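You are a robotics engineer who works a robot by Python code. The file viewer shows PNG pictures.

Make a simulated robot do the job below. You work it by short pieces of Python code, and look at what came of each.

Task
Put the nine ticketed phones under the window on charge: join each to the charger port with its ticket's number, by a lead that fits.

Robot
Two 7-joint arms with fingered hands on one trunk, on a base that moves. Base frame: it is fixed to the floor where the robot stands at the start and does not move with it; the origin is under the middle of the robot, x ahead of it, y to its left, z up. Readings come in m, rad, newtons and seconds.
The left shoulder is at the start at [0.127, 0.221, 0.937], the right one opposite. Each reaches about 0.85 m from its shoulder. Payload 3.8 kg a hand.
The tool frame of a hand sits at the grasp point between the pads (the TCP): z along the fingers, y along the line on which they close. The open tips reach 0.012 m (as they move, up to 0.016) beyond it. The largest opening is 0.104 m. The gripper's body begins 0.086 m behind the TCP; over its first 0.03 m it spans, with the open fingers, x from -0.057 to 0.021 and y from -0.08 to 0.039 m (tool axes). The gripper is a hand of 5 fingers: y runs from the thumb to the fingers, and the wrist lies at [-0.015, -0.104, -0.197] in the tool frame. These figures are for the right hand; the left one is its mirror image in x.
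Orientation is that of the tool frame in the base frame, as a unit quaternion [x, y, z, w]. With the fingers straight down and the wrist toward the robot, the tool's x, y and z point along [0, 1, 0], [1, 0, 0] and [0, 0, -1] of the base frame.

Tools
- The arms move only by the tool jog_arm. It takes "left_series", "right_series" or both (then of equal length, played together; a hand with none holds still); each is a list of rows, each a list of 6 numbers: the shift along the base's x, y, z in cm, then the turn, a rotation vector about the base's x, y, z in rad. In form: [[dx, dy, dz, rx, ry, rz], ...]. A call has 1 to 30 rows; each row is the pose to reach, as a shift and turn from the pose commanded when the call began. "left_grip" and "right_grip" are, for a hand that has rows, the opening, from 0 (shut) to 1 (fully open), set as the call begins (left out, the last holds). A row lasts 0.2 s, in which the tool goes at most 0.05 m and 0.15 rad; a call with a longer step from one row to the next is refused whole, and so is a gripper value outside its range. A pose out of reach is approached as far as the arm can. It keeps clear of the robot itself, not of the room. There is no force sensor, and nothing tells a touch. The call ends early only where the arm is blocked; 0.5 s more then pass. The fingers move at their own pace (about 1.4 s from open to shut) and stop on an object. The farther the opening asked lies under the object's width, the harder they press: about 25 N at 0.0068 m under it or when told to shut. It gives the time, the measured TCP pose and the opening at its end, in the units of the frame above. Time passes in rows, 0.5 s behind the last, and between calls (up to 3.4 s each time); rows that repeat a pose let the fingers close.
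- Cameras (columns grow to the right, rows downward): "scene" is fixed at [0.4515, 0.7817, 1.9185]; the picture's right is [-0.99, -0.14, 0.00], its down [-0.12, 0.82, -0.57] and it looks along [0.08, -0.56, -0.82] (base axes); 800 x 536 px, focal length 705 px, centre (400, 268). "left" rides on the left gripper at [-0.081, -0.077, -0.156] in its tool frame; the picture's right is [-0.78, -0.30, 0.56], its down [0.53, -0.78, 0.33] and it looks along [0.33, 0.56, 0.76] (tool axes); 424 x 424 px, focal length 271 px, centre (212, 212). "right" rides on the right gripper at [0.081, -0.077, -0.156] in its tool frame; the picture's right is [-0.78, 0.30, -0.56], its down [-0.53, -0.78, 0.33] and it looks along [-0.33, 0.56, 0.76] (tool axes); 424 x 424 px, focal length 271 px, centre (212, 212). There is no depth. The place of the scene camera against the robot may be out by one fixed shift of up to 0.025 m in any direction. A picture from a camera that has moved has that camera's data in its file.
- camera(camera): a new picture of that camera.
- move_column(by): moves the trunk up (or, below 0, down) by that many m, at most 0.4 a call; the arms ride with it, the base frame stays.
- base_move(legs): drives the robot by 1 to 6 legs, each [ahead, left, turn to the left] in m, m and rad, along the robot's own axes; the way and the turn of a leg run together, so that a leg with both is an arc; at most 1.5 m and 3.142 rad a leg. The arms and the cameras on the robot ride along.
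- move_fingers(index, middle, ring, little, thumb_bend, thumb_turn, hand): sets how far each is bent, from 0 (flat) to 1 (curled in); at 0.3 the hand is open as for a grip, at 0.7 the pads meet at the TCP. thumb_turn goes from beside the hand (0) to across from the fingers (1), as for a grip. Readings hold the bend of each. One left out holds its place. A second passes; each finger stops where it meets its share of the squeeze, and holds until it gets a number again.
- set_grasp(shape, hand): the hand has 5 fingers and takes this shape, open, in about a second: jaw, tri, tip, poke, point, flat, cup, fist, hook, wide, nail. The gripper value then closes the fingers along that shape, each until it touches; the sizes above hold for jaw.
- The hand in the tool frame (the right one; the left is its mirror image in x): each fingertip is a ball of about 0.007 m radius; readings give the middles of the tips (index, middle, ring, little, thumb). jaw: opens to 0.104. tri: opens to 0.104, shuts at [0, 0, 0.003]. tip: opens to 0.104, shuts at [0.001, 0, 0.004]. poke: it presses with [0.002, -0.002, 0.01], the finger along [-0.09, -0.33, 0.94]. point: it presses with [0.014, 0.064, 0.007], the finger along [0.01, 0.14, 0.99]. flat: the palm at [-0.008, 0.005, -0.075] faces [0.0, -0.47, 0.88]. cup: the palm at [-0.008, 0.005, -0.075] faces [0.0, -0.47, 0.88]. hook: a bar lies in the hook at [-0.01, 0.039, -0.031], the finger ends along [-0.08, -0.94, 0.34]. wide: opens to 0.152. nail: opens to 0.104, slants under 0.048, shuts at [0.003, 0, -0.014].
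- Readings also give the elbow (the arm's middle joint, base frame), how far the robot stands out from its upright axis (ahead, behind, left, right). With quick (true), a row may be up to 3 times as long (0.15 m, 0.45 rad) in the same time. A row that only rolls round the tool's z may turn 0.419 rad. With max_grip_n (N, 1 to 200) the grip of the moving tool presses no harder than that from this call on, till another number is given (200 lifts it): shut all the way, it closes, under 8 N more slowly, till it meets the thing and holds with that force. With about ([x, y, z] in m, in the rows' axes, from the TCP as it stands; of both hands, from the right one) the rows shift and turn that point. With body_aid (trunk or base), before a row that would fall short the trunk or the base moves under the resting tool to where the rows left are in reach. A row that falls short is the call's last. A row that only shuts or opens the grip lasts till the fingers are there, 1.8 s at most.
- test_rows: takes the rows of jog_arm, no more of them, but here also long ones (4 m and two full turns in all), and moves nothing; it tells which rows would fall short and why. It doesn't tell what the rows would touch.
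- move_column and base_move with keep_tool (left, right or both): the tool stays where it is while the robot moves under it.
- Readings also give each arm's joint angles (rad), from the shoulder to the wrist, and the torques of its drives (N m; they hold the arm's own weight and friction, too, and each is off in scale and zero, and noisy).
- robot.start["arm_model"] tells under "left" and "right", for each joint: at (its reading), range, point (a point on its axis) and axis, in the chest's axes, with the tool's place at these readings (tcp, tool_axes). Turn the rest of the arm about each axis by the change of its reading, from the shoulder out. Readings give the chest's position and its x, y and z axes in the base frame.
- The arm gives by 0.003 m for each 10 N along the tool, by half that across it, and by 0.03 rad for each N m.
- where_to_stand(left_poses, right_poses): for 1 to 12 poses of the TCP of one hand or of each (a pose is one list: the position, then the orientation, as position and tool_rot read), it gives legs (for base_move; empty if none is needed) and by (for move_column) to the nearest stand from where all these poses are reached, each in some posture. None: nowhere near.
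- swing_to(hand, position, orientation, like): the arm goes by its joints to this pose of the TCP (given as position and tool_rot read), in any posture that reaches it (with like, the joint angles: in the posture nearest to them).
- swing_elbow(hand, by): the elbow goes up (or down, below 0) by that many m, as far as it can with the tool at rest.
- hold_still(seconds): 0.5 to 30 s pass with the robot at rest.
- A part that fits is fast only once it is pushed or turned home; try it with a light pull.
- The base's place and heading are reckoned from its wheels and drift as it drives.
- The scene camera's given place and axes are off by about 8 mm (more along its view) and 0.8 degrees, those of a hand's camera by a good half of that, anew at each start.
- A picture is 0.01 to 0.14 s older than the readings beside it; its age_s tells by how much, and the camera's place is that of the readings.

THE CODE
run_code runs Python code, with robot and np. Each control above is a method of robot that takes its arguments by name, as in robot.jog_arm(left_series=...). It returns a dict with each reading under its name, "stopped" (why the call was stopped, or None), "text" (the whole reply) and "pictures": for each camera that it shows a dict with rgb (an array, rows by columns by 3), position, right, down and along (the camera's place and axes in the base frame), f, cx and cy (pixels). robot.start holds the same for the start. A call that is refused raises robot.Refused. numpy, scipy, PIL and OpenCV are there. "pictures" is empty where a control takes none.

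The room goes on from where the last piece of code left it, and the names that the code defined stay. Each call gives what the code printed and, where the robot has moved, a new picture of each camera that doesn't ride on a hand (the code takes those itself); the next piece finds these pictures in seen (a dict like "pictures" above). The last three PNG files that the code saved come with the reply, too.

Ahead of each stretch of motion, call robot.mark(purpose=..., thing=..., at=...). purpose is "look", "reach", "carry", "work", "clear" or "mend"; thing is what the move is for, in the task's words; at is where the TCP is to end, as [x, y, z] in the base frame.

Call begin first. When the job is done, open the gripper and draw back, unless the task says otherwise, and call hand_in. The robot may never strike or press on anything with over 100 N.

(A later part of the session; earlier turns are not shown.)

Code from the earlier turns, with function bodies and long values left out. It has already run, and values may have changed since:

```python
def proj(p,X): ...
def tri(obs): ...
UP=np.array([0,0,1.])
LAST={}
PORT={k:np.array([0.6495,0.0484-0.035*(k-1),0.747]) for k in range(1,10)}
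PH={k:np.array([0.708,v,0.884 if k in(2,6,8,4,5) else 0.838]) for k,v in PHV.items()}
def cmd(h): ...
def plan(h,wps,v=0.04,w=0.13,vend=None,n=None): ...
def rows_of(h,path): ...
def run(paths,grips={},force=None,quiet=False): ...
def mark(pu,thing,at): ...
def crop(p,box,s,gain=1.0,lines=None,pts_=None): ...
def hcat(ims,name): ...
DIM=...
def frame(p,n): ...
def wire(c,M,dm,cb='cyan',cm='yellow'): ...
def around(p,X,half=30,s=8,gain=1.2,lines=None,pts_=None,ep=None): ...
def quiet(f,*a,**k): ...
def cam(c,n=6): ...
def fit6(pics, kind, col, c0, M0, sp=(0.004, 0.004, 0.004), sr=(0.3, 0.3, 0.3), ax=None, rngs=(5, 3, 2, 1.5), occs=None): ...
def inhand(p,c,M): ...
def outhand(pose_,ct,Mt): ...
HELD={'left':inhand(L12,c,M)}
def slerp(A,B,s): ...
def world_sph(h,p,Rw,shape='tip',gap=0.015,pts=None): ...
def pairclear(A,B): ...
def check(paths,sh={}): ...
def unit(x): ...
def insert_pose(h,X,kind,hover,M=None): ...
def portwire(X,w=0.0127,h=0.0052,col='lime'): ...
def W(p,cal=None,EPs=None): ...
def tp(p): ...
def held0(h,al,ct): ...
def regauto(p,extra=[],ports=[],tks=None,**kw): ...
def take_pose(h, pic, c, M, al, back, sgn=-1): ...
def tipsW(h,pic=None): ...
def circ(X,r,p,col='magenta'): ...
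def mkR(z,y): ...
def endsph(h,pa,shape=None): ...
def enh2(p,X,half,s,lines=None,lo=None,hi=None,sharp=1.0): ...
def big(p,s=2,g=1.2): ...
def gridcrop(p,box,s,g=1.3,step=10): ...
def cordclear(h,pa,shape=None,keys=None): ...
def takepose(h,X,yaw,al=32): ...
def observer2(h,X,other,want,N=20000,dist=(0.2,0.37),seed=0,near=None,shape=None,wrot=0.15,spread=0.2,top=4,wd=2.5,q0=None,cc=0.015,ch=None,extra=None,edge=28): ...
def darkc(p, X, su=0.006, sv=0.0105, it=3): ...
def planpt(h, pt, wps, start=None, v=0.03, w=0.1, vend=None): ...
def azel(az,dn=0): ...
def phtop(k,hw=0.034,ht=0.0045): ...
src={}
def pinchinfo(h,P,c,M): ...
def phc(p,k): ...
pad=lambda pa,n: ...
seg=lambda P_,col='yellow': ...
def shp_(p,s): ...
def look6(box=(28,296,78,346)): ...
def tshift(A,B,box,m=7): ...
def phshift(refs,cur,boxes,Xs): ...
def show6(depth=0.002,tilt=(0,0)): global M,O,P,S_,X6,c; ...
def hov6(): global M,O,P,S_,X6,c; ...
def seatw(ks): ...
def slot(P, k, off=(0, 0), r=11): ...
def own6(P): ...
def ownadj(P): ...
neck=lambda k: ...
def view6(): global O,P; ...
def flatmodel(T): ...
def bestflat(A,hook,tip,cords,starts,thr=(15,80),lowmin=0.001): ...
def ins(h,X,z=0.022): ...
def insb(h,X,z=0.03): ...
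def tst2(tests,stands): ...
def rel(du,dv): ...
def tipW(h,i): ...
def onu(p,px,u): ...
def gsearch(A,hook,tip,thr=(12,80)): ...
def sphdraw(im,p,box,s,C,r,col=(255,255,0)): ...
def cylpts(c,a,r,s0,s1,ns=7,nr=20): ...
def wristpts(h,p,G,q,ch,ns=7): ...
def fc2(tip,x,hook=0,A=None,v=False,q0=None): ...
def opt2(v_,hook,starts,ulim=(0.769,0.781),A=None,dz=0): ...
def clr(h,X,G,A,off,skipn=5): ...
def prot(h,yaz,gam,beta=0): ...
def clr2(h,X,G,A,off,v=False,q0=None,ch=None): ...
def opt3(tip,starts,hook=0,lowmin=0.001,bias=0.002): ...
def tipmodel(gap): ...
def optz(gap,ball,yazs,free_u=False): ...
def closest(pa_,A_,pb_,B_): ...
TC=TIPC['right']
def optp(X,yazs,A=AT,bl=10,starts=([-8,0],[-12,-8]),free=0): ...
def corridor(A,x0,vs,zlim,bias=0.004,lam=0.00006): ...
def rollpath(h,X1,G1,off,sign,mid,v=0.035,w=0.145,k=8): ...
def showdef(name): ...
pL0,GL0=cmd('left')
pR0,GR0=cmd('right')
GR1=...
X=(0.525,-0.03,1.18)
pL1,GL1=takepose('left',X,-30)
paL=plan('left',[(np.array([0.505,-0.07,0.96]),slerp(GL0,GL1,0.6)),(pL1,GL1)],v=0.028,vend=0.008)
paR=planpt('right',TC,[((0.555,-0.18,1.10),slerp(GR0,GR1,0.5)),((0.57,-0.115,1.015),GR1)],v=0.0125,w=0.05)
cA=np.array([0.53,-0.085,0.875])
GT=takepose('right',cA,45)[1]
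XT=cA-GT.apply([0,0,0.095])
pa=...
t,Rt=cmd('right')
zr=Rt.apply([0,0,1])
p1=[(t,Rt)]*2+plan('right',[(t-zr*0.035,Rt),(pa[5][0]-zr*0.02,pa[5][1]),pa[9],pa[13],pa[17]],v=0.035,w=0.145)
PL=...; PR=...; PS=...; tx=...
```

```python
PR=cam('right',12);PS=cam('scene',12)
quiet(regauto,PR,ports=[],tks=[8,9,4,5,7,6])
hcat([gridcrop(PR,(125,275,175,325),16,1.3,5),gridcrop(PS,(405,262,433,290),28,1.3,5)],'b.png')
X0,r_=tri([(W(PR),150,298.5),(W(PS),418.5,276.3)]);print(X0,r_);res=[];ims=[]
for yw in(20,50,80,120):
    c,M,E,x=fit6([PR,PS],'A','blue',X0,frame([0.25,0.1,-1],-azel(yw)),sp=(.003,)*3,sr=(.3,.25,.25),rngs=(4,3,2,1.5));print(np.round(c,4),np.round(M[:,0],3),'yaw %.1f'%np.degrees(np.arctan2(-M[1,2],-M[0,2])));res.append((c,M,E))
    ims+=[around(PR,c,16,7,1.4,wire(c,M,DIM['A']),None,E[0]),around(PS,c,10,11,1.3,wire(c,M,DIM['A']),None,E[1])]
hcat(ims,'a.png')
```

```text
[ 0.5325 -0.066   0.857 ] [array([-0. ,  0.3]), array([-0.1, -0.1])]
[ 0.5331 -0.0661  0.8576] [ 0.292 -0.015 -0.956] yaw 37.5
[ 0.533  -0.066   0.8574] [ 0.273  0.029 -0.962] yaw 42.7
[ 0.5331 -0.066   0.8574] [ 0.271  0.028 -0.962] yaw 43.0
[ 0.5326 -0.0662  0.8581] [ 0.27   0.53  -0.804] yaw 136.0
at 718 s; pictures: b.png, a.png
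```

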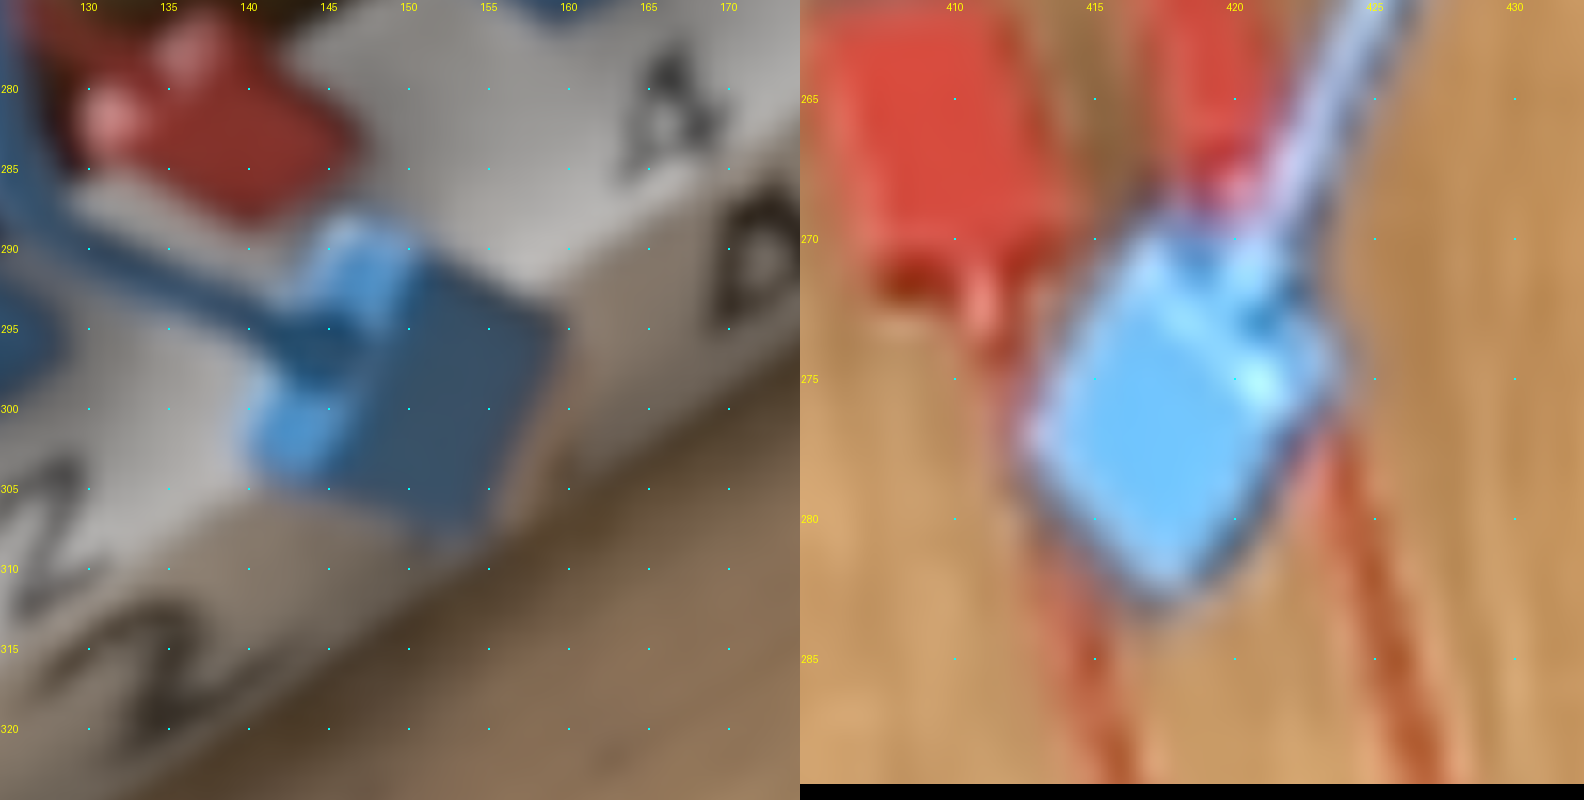

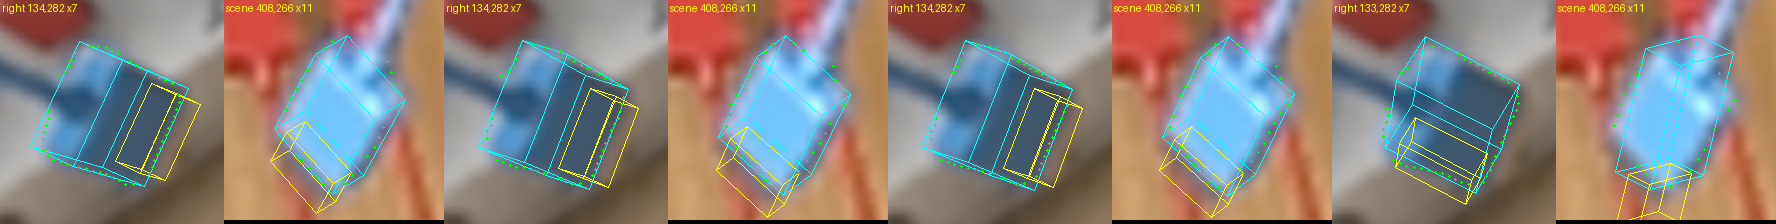

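```python
c,M,E=res[2]
pt,Gt=take_pose('right',PR,c,M,32,0.0055,sgn=1);zr=Gt.apply([0,0,1])
paR=plan('right',[(pt-zr*0.04,Gt),(pt,Gt)],v=0.018,vend=0.007);check({'right':paR},{'right':('tip',0.03),'left':('tip',0.01)})
tx=robot.test_rows(right_series=rows_of('right',paR))['text'];print(tx[:100])
if tx.startswith('every'):
    run({'right':paR})
    P=cam('right',12);S_=cam('scene',12);quiet(regauto,P,ports=[],tks=[8,9,4,5,7,6])
    c,M,E,x=fit6([P,S_],'A','blue',c,M,sp=(.002,)*3,sr=(.1,.1,.1),rngs=(4,3,2,1.5));pinchinfo('right',P,c,M);i_,t_=tipsW('right',P)
    hcat([around(P,c,30,10,1.4,wire(c,M,DIM['A']),None,E[0]),around(S_,c,20,15,1.3,wire(c,M,DIM['A'])+circ(i_,.007,S_)+circ(t_,.007,S_),None,E[1])],'a.png')
```

```text
right n 9 err 0.0000 margin 0.23 |j6| 1.48 body ((0.1064, 8, 'table'), 8) fingers ((0.1301, 0, 'charger'), 8) q [ 2.43  0.03 -2.01  1.86 -2.63  1.54  0.17]
between (0.1554, 0)
every row is in reach
right fingertips at the last pose, as now bent (base frame): [[0.553, 0.046, 0
right at [ 0.527  -0.0671  0.8656] off mm [-1.   3.4  2.3] mrad [-2. -0.  1.] gap 0.0312 idx [0.0007 0.0239 0.0038] thb [ 0.0002 -0.0229  0.0028] q [ 2.46  0.01 -2.03  1.85 -2.6   1.52  0.19] tq [12.21  1.5   6.27 -1.87 -0.88  0.54 -0.03]
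c [ 0.5333 -0.0662  0.8575] axis [ 0.2712 -0.0095 -0.9625] in hand [-0.0049  0.0005  0.0054] alpha 30.8 pinch (along,width,thick) [-5.6  0.  -0.9] y [ 0.025  0.995 -0.092]
at 720 s; pictures: scene, a.png
```

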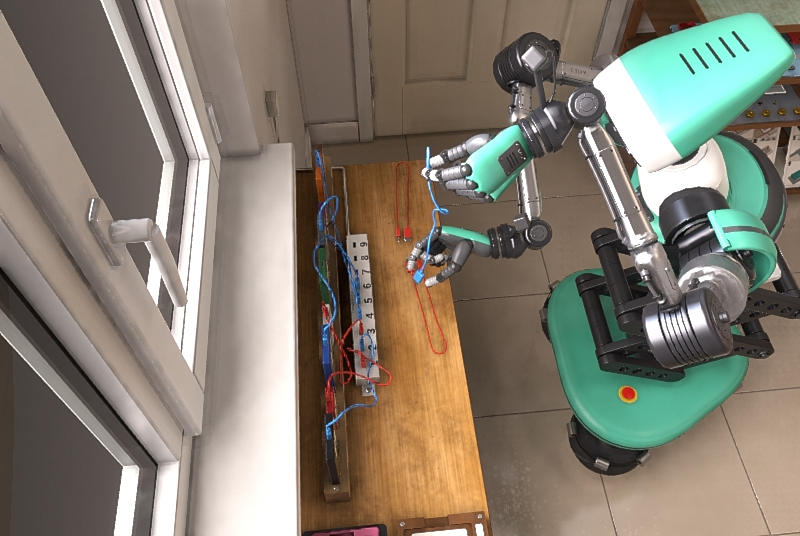

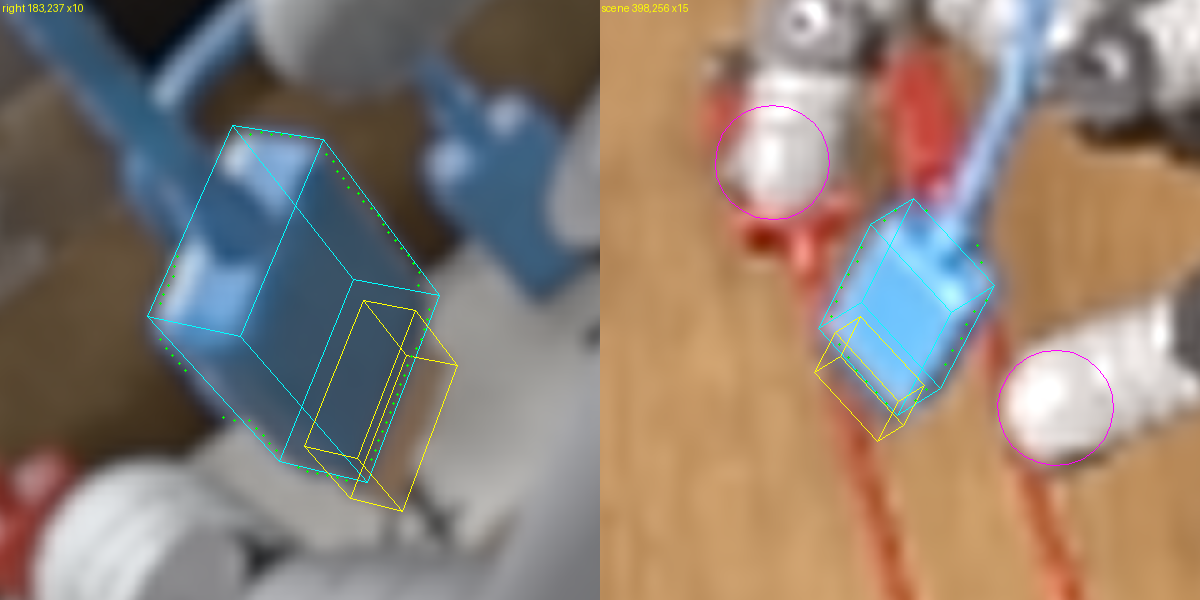

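```python
t,Rt=cmd('right')
run({'right':[(t+M[:,2]*0.0007,Rt)]*3},{'right':0},force=12)
P=cam('right',12);S_=cam('scene',12);quiet(regauto,P,ports=[],tks=[8,9,4,5,7,6])
c,M,E,x=fit6([P,S_],'A','blue',c,M,sp=(.002,)*3,sr=(.1,.1,.1),rngs=(4,3,2,1.5));pinchinfo('right',P,c,M);i_,t_=tipsW('right',P)
hcat([around(P,c,30,10,1.4,wire(c,M,DIM['A']),None,E[0]),around(S_,c,20,15,1.3,wire(c,M,DIM['A'])+circ(i_,.007,S_)+circ(t_,.007,S_),None,E[1])],'a.png')
ctR,MtR=inhand(P,c,M)
X=PH[8];ph,Gh=insert_pose('left',X,'C',0.008);print(ph);p0,R0=cmd('left')
paL=plan('left',[((0.58,-0.07,1.06),slerp(R0,Gh,0.6)),(ph+np.array([-0.035,-0.003,0.035]),Gh),(ph+UP*0.004,Gh)],v=0.03,vend=0.008)
check({'left':paL},{'left':('tip',0.01),'right':('tip',0.012)});cordclear('left',paL,('tip',0.01));cordclear('left',[(ph-UP*0.015,Gh)],('tip',0.01));cordclear('left',[(ph-UP*0.015,Gh)],('tip',0.02));print(robot.test_rows(left_series=rows_of('left',paL+[(ph-UP*0.02,Gh)]))['text'][:200])
oth=endsph('left',paL)
ob=observer2('right',X+UP*0.004,oth,unit([-0.56,-0.77,0.3]),shape=('tip',0.011),N=20000,dist=(0.28,0.35),spread=0.08,cc=0.03,wrot=0.15,near=(X+np.array([-0.112,-0.168,-0.017]),mkR([0.59,0.75,-0.29],[0.57,-0.65,-0.51])),top=6,lim=600,j6=0.3,wd=0.5,edge=45)
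```

```text
right at [ 0.5282 -0.0693  0.8643] off mm [0.8 1.6 1.2] mrad [-2. -0.  1.] gap 0.0136 idx [0.0011 0.0122 0.0037] thb [ 0.0002 -0.0129  0.0016] q [ 2.47  0.02 -2.03  1.86 -2.6   1.52  0.19] tq [12.16  1.25  6.27 -2.2  -0.81  0.61 -0.03]
c [ 0.533  -0.0668  0.8574] axis [ 0.2868 -0.0165 -0.9579] in hand [-0.0043 -0.0001  0.0062] alpha 31.2 pinch (along,width,thick) [-6.   0.   0.5] y [0.042 0.999 0.004]
[ 0.7011 -0.0914  0.9174]
left n 14 err 0.0000 margin 0.20 |j6| 1.59 body ((0.0332, 7, 'ph8'), 13) fingers ((0.0279, 0, 'ph8'), 13) q [ 2.39  0.2  -1.93  1.22 -2.26  1.59 -0.21]
between (-0.0049, 13)
cords left (0.0182, 13, 3, [0.716, -0.111, 0.896])
cords left (0.003, 0, 0, [0.714, -0.077, 0.894])
cords left (0.0018, 0, 0, [0.712, -0.07, 0.893])
every row is in reach
left fingertips at the last pose, as now bent (base frame): [[0.707, 0.084, 0.897], [0.653, 0.058, 0.921], [0.639, 0.052, 0.91], [0.63, 0.05, 0.902], [0.711, 0.063, 0.897]]
cost 0.21 D 0.34 tcp [ 0.607 -0.265  0.867] z [ 0.59  0.75 -0.3 ] y [ 0.62 -0.66 -0.42] turn 6 cam [ 0.509 -0.337  1.016] px [ 48. 323.] q [ 2.13  0.85 -1.66  1.96 -2.43  0.96 -0.2 ] cordlos 0.012
cost 0.21 D 0.32 tcp [ 0.619 -0.249  0.849] z [ 0.6   0.77 -0.22] y [ 0.54 -0.59 -0.59] turn 7 cam [ 0.531 -0.344  0.992] px [ 58. 337.] q [ 2.09  0.8  -1.66  1.88 -2.37  0.89 -0.06] cordlos 0.012
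cost 0.21 D 0.33 tcp [ 0.626 -0.256  0.868] z [ 0.61  0.77 -0.21] y [ 0.61 -0.62 -0.49] turn 5 cam [ 0.525 -0.342  1.008] px [ 75. 336.] q [ 2.11  0.81 -1.66  1.89 -2.46  0.89 -0.09] cordlos 0.012
cost 0.22 D 0.33 tcp [ 0.624 -0.246  0.864] z [ 0.61  0.78 -0.17] y [ 0.66 -0.61 -0.43] turn 9 cam [ 0.514 -0.333  0.997] px [ 79. 322.] q [ 2.07  0.8  -1.66  1.91 -2.62  0.87 -0.03] cordlos 0.012
cost 0.22 D 0.32 tcp [ 0.609 -0.231  0.859] z [ 0.49  0.85 -0.19] y [ 0.7  -0.51 -0.5 ] turn 11 cam [ 0.522 -0.335  0.995] px [ 75. 282.] q [ 2.06  0.83 -1.64  1.9  -2.44  0.75 -0.18] cordlos 0.012
cost 0.23 D 0.34 tcp [ 0.587 -0.244  0.868] z [ 0.63  0.73 -0.25] y [ 0.43 -0.6  -0.68] turn 13 cam [ 0.508 -0.339  1.016] px [ 69. 322.] q [ 2.14  0.8  -1.6   1.97 -2.23  1.05  0.03] cordlos 0.012
[7324   27 2846 5812 1198] 2793
at 722 s; pictures: scene, a.png
```

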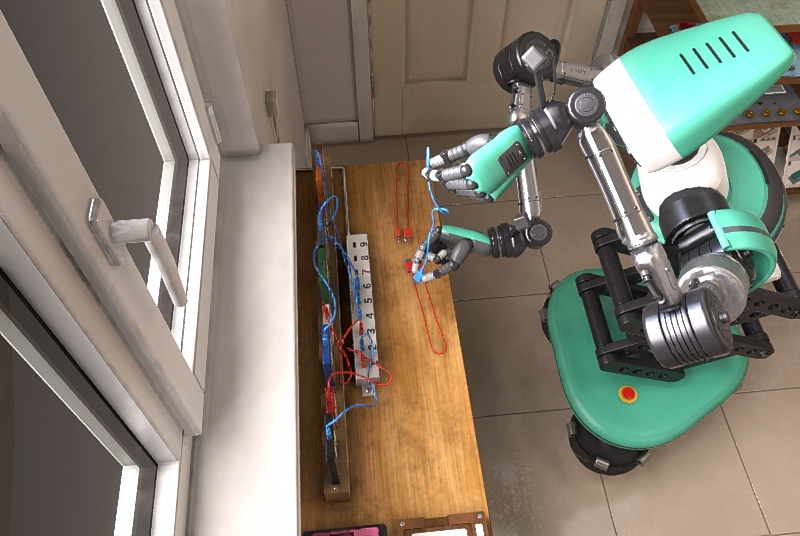

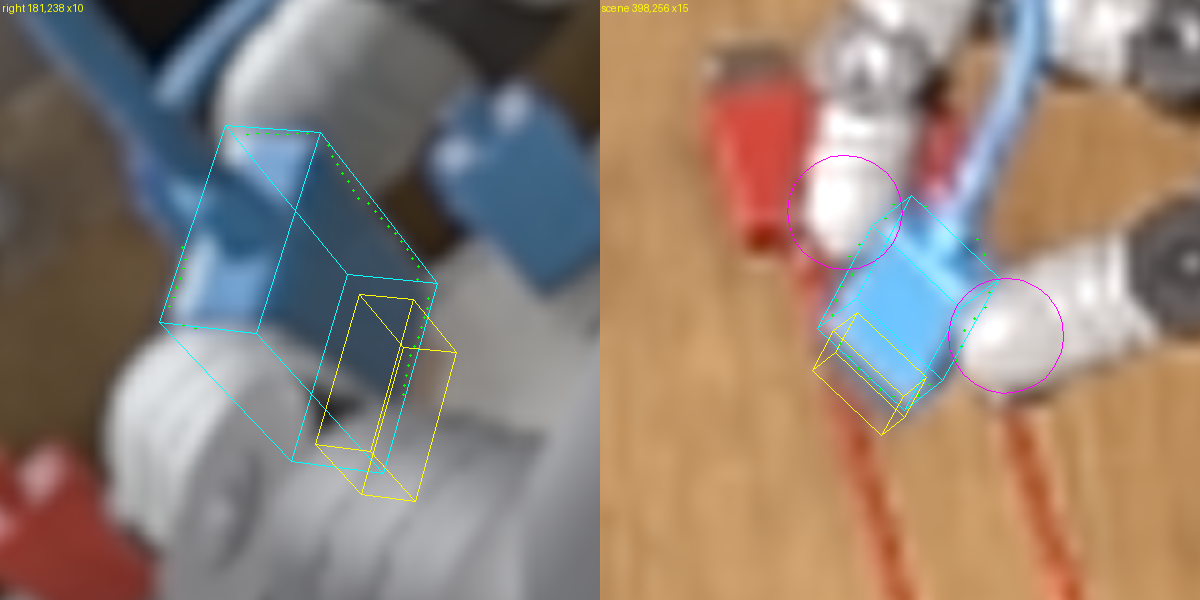

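```python
HELD['right']=held0('right',31,(0.0043,-0.0002,0.0064))
po,Ro=ob[0];t,Rt=cmd('right')
paL=plan('left',[((0.56,-0.06,1.07),slerp(R0,Gh,0.5)),(ph+np.array([-0.04,-0.003,0.04]),Gh),(ph+UP*0.002,Gh)],v=0.028,vend=0.007)
paR=[(t,Rt)]+plan('right',[(np.array([0.55,-0.19,0.87]),slerp(Rt,Ro,0.6)),(po,Ro)],v=0.02,w=0.07)
check({'left':paL,'right':paR},{'left':('tip',0.01),'right':('tip',0.012)});cordclear('right',paR,('tip',0.012))
n=max(len(paL),len(paR));tx=robot.test_rows(left_series=rows_of('left',pad(paL,n)),right_series=rows_of('right',pad(paR,n)))['text'];print(tx[:60],[float(round(np.linalg.norm(a[0]-b[0]),2)) for a,b in zip(pad(paL,n),pad(paR,n))])
```

```text
left n 15 err 0.0000 margin 0.18 |j6| 1.59 body ((0.032, 7, 'ph8'), 14) fingers ((0.0259, 0, 'ph8'), 14) q [ 2.39  0.2  -1.94  1.22 -2.26  1.59 -0.2 ]
right n 15 err 0.0000 margin 0.23 |j6| 0.95 body ((0.0892, 6, 'ph5'), 12) fingers ((0.0756, 1, 'ph5'), 12) q [ 2.1   0.85 -1.62  1.96 -2.43  0.97 -0.22]
between (0.0322, 8)
cords right (0.0696, 12, 1, [0.695, -0.301, 0.855])
every row is in reach
left fingertips at the last pose, as n [0.31, 0.28, 0.26, 0.24, 0.22, 0.21, 0.2, 0.19, 0.19, 0.19, 0.19, 0.2, 0.2, 0.2, 0.2]
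at 722 s; pictures: scene
```

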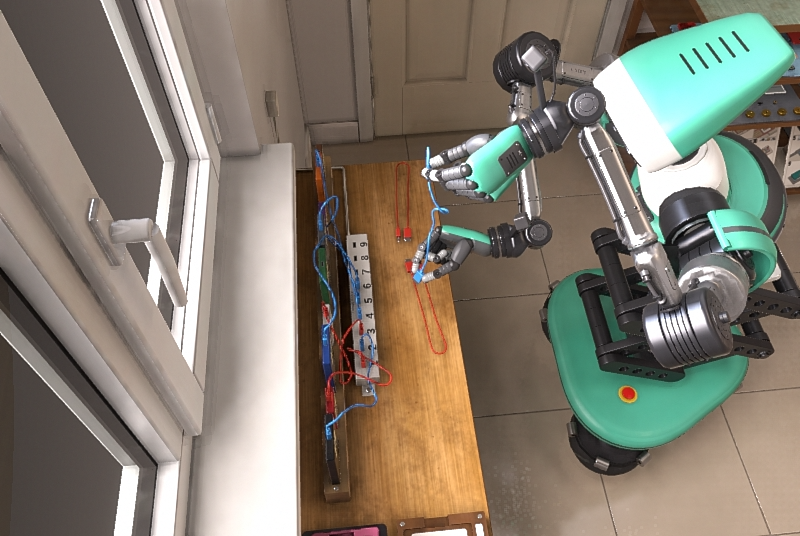

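```python
mark('carry','phone plug of the lead for phone 8 to phone 8',ph)
run({'left':paL,'right':paR})
PL=cam('left',10);PR=cam('right',12);PS=cam('scene',10)
hcat([big(PL,2,1.4),big(PR,2,1.4)],'a.png')
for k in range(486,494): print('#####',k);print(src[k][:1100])
```

```text
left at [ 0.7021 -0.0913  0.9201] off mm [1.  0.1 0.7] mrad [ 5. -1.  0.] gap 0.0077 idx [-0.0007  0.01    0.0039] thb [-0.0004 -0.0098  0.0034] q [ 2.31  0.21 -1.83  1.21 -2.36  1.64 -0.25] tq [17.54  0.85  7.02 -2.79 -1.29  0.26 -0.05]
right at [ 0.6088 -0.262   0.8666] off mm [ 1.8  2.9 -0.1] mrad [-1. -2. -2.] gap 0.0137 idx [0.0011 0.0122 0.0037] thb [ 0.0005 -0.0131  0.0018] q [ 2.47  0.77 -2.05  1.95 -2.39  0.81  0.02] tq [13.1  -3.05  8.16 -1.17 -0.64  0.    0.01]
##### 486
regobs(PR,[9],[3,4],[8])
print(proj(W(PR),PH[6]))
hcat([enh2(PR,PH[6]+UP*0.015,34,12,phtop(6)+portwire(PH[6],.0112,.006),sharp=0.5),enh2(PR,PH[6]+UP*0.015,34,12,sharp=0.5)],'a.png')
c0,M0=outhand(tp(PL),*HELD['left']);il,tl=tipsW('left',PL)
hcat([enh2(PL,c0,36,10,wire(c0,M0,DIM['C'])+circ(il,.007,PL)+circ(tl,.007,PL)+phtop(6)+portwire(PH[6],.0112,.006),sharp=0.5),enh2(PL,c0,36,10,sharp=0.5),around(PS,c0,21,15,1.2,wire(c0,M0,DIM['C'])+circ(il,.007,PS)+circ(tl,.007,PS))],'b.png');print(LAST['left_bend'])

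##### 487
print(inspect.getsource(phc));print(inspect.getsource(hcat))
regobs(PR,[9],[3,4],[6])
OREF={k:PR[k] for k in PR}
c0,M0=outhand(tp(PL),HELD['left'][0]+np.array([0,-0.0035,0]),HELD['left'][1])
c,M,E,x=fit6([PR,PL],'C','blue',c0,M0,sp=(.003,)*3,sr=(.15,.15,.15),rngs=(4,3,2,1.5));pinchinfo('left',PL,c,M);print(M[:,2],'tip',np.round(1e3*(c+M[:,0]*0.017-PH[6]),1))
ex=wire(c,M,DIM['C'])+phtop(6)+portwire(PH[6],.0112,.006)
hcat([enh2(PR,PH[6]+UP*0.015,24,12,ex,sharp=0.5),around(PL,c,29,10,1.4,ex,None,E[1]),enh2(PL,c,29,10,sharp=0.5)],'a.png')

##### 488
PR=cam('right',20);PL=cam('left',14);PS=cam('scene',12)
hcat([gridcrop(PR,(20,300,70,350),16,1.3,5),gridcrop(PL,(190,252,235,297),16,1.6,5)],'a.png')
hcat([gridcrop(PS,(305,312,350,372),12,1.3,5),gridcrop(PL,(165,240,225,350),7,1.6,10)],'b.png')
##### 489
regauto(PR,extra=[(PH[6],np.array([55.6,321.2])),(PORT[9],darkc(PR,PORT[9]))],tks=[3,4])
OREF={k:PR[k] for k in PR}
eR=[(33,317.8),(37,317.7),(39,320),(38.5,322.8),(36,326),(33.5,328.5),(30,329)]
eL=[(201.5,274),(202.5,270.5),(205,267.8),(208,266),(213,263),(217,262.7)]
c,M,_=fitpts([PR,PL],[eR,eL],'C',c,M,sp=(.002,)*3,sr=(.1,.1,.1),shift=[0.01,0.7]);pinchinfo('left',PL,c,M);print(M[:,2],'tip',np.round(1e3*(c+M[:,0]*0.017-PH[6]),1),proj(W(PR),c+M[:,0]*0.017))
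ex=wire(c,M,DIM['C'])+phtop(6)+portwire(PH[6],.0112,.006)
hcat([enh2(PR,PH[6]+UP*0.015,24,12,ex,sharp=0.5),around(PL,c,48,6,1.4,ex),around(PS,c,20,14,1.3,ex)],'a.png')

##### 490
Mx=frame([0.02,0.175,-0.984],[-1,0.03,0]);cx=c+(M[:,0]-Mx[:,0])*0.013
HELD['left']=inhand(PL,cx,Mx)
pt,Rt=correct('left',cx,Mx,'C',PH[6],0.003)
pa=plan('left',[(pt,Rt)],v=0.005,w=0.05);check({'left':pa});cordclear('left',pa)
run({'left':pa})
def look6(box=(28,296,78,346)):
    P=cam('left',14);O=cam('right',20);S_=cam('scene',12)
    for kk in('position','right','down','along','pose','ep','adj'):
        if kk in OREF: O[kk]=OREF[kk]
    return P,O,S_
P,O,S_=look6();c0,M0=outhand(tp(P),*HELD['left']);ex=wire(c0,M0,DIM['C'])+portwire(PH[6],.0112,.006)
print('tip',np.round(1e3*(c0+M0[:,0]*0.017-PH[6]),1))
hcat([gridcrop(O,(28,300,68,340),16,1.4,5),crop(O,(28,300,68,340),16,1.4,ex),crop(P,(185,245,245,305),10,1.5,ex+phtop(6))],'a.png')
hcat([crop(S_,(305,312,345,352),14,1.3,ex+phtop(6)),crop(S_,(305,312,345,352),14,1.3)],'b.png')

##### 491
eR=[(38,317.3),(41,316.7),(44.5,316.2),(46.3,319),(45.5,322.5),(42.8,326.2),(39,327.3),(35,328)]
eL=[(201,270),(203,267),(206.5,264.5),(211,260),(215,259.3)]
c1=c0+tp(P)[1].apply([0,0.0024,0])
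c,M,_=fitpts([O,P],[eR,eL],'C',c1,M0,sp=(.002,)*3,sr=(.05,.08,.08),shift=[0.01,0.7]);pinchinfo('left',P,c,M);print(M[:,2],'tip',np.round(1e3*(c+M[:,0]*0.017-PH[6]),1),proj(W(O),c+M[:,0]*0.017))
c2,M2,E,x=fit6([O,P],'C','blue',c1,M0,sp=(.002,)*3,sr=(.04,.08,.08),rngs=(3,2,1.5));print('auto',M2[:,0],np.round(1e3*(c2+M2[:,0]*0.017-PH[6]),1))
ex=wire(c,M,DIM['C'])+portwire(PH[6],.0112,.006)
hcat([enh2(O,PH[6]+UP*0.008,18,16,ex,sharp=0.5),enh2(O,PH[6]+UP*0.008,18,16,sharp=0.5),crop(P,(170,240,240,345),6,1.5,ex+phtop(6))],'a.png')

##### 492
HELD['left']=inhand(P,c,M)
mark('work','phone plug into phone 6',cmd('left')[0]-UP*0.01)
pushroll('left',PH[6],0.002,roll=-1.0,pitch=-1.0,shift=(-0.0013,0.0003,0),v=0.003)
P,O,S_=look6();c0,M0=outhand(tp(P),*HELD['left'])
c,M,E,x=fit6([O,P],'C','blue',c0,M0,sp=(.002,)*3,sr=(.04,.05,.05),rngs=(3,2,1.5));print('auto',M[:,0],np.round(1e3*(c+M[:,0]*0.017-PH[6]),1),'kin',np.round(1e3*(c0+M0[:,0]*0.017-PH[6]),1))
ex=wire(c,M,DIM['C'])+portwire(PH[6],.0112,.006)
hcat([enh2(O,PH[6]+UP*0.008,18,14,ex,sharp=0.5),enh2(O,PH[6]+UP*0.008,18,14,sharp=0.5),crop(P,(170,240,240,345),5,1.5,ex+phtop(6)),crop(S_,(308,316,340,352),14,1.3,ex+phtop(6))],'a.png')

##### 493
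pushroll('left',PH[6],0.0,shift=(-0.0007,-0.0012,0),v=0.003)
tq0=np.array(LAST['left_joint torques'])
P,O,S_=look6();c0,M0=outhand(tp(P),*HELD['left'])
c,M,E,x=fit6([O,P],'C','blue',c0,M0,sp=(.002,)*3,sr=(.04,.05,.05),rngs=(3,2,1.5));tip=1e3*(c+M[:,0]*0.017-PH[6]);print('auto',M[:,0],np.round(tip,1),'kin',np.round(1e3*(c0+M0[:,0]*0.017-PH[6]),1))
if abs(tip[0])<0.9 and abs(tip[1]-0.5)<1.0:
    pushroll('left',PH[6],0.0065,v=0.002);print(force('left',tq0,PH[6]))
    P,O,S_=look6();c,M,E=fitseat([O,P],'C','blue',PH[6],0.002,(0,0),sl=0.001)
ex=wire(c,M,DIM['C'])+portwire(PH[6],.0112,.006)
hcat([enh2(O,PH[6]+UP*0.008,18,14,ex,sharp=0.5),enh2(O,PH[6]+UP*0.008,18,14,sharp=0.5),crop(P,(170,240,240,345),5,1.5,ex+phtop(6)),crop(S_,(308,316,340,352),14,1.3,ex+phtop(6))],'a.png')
at 726 s; pictures: scene, a.png
```

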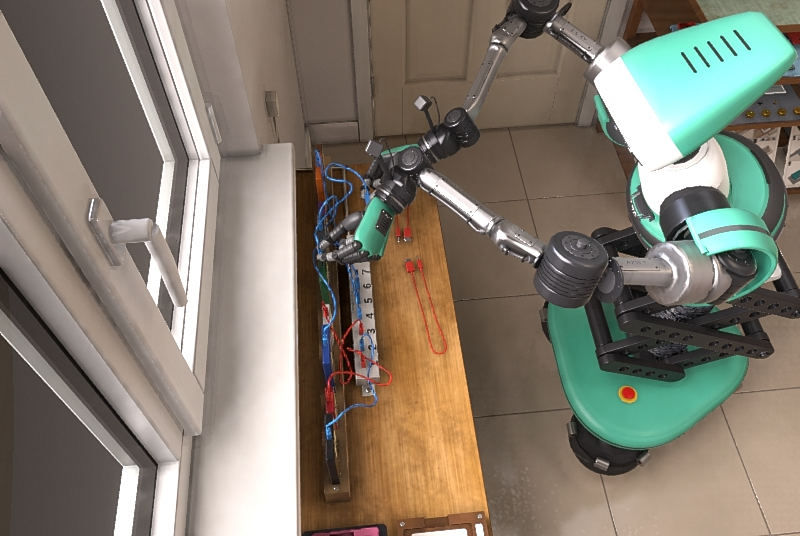

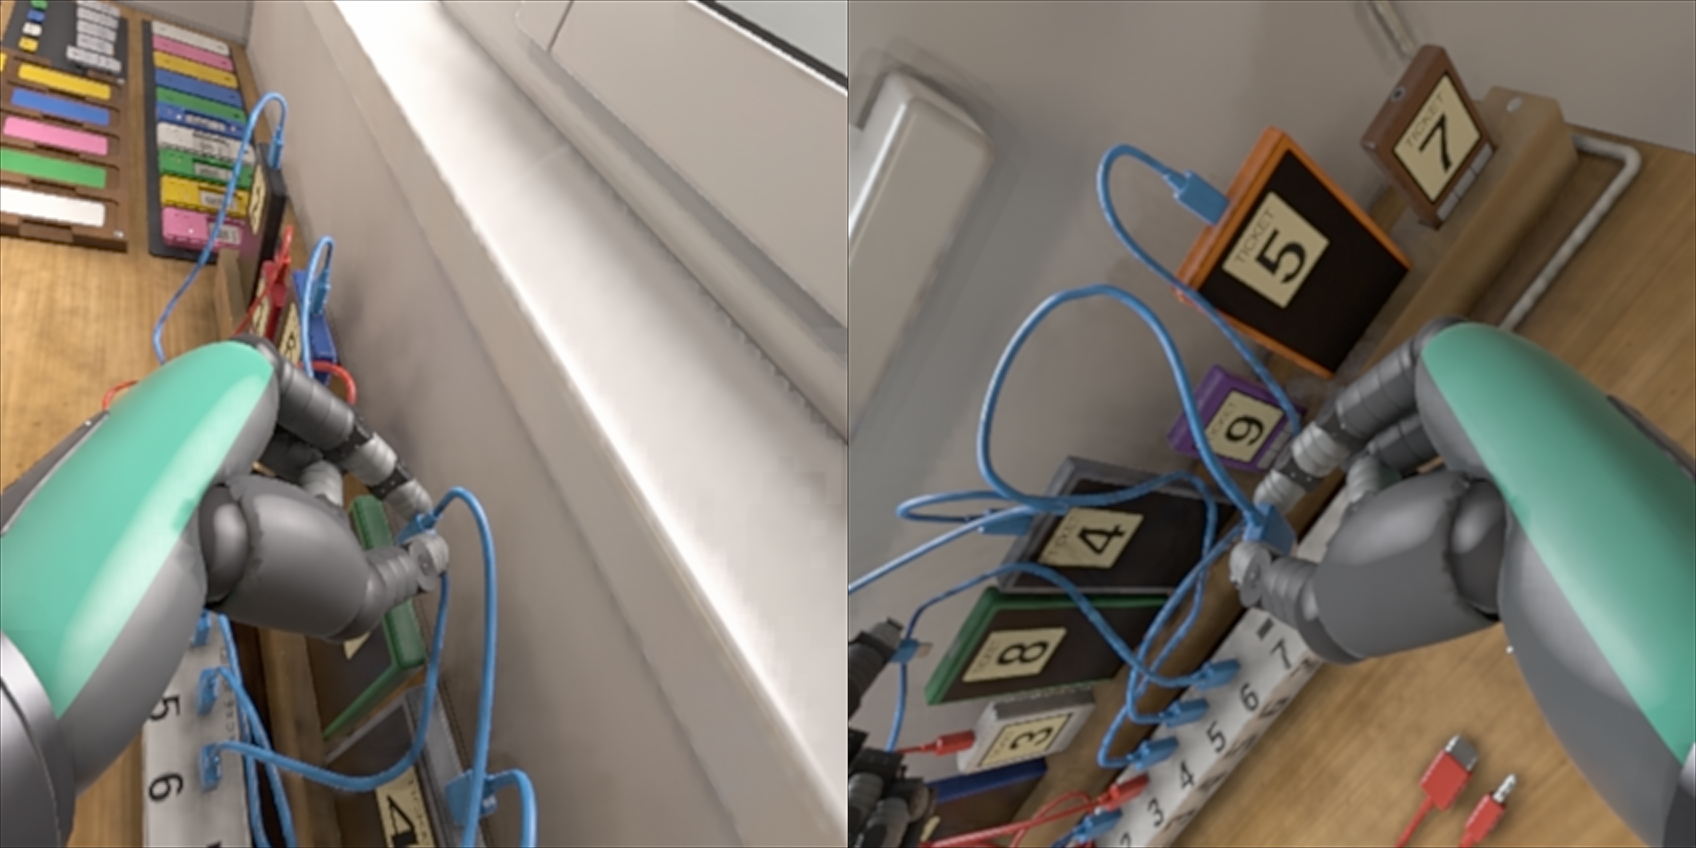

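```python
PL=cam('left',14);PR=cam('right',20);PS=cam('scene',12)
c0,M0=outhand(tp(PL),*HELD['left']);ex=wire(c0,M0,DIM['C'])
hcat([gridcrop(PR,(5,295,70,360),13,1.4,5),gridcrop(PL,(185,240,240,300),14,1.6,5)],'a.png')
hcat([crop(PR,(5,295,70,360),10,1.4,ex+phtop(8)+portwire(PH[8],.0112,.006)),crop(PL,(185,240,240,300),11,1.6,ex+phtop(8)),crop(PS,(305,235,350,285),13,1.4,ex)],'b.png');print(LAST['left_bend'],LAST['left_fingertips'])
```

```text
[0.67, 1.0, 1.0, 1.0, 0.67, 1.0] [[-0.0007, 0.01, 0.0039], [0.0079, -0.0026, -0.0594], [0.0247, -0.0048, -0.066], [0.0372, -0.0057, -0.0696], [-0.0004, -0.0098, 0.0034]]
at 726 s; pictures: a.png, b.png
```

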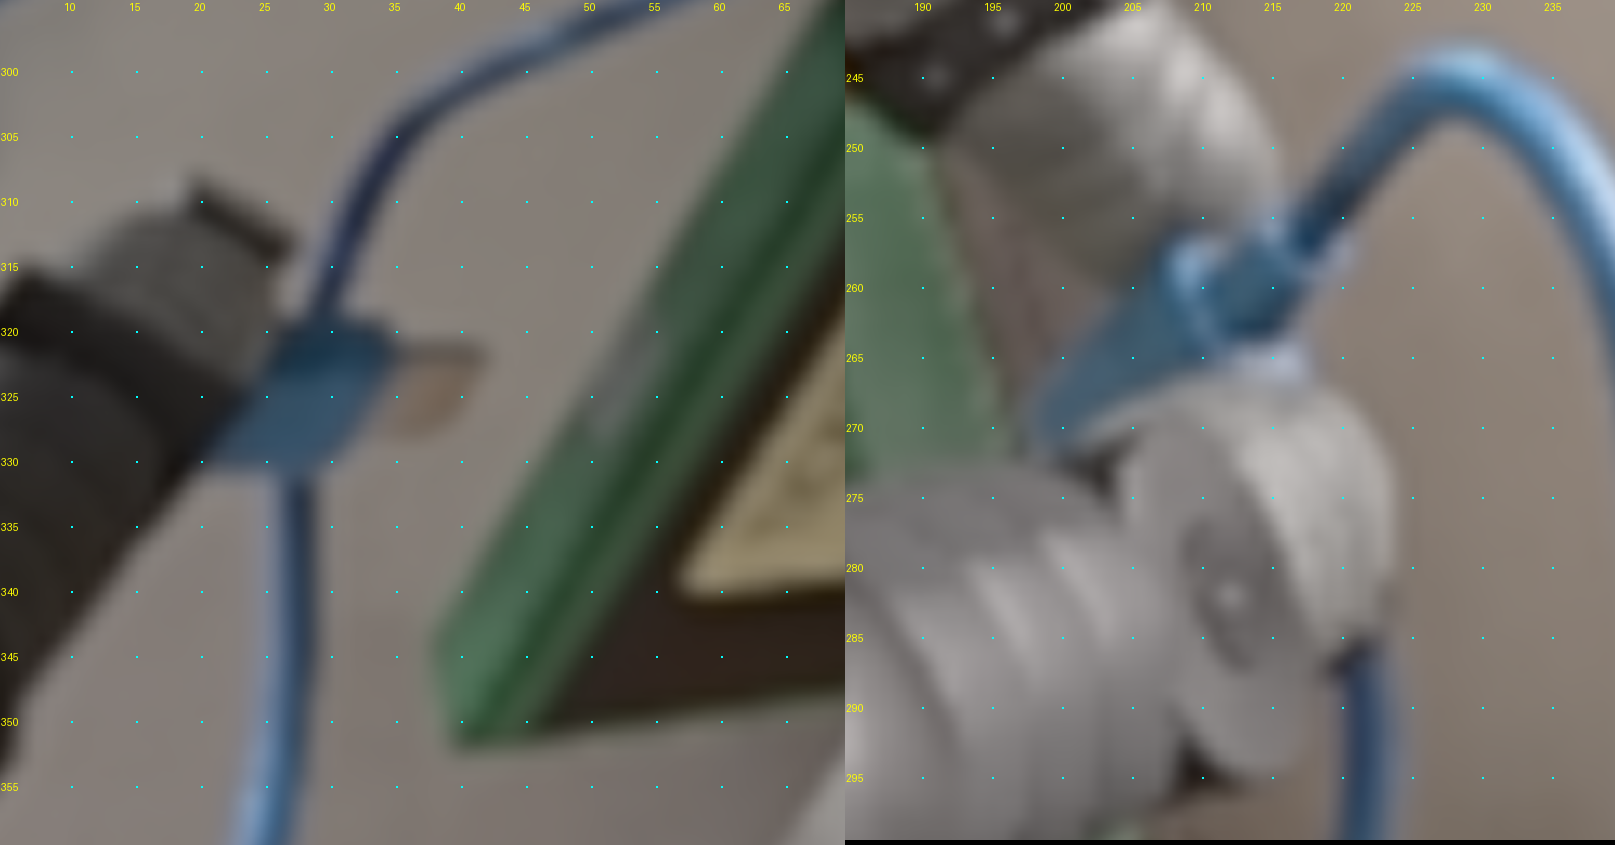

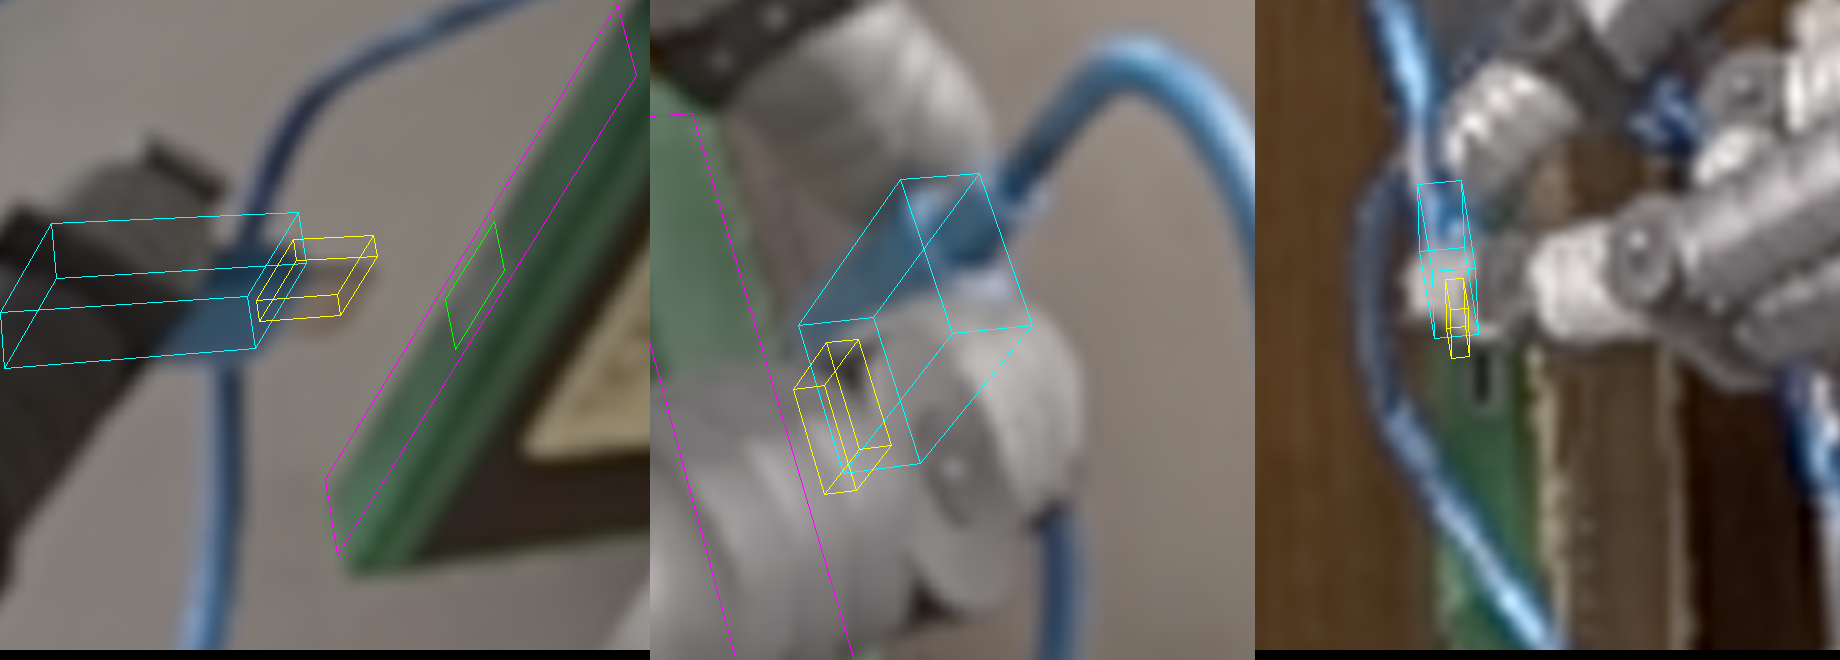

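```python
print(proj(W(PR),PH[8]),phc(PR,8))
regauto(PR,extra=[(PH[8],np.array([52.0,324.0])),(PORT[7],darkc(PR,PORT[7]))],tks=[8,4,5,7,3])
OREF={k:PR[k] for k in PR};print(proj(W(PR),PH[8]))
c,M,E,x=fit6([PR,PL],'C','blue',c0,M0,sp=(.003,)*3,sr=(.15,.15,.15),rngs=(4,3,2,1.5));pinchinfo('left',PL,c,M);print(M[:,2],'tip',np.round(1e3*(c+M[:,0]*0.017-PH[8]),1))
ex=wire(c,M,DIM['C'])+phtop(8)+portwire(PH[8],.0112,.006)
hcat([enh2(PR,PH[8]+UP*0.012,22,14,ex,sharp=0.5),enh2(PR,PH[8]+UP*0.012,22,14,sharp=0.5),around(PL,c,29,10,1.4,ex,None,E[1])],'a.png')
crop(PL,(150,235,260,380),6,1.5,ex+phtop(4)).save('b.png')
```

```text
[ 51.9883 323.0011] [ 54.7778 326.0474]
tickets [8, 4, 5, 7]
reg right [-0.2  0.2  0.5 -0.5  0.1  1.6] res px [ 0.1 -0.9 -0.1  0.2  0.   0.1  0.   0.1 -0.2 -0.3  0.1  0.3]
[ 52.0675 323.1024]
c [ 0.7062 -0.0928  0.912 ] axis [-0.1224  0.0354 -0.9919] in hand [ 0.0051 -0.0012  0.0067] alpha 23.9 pinch (along,width,thick) [-6.4 -1.4  0.8] y [ 0.03  -0.985  0.172]
[-0.977   0.1713  0.1267] tip [-1.6  0.  10.8]
at 726 s; pictures: a.png, b.png
```

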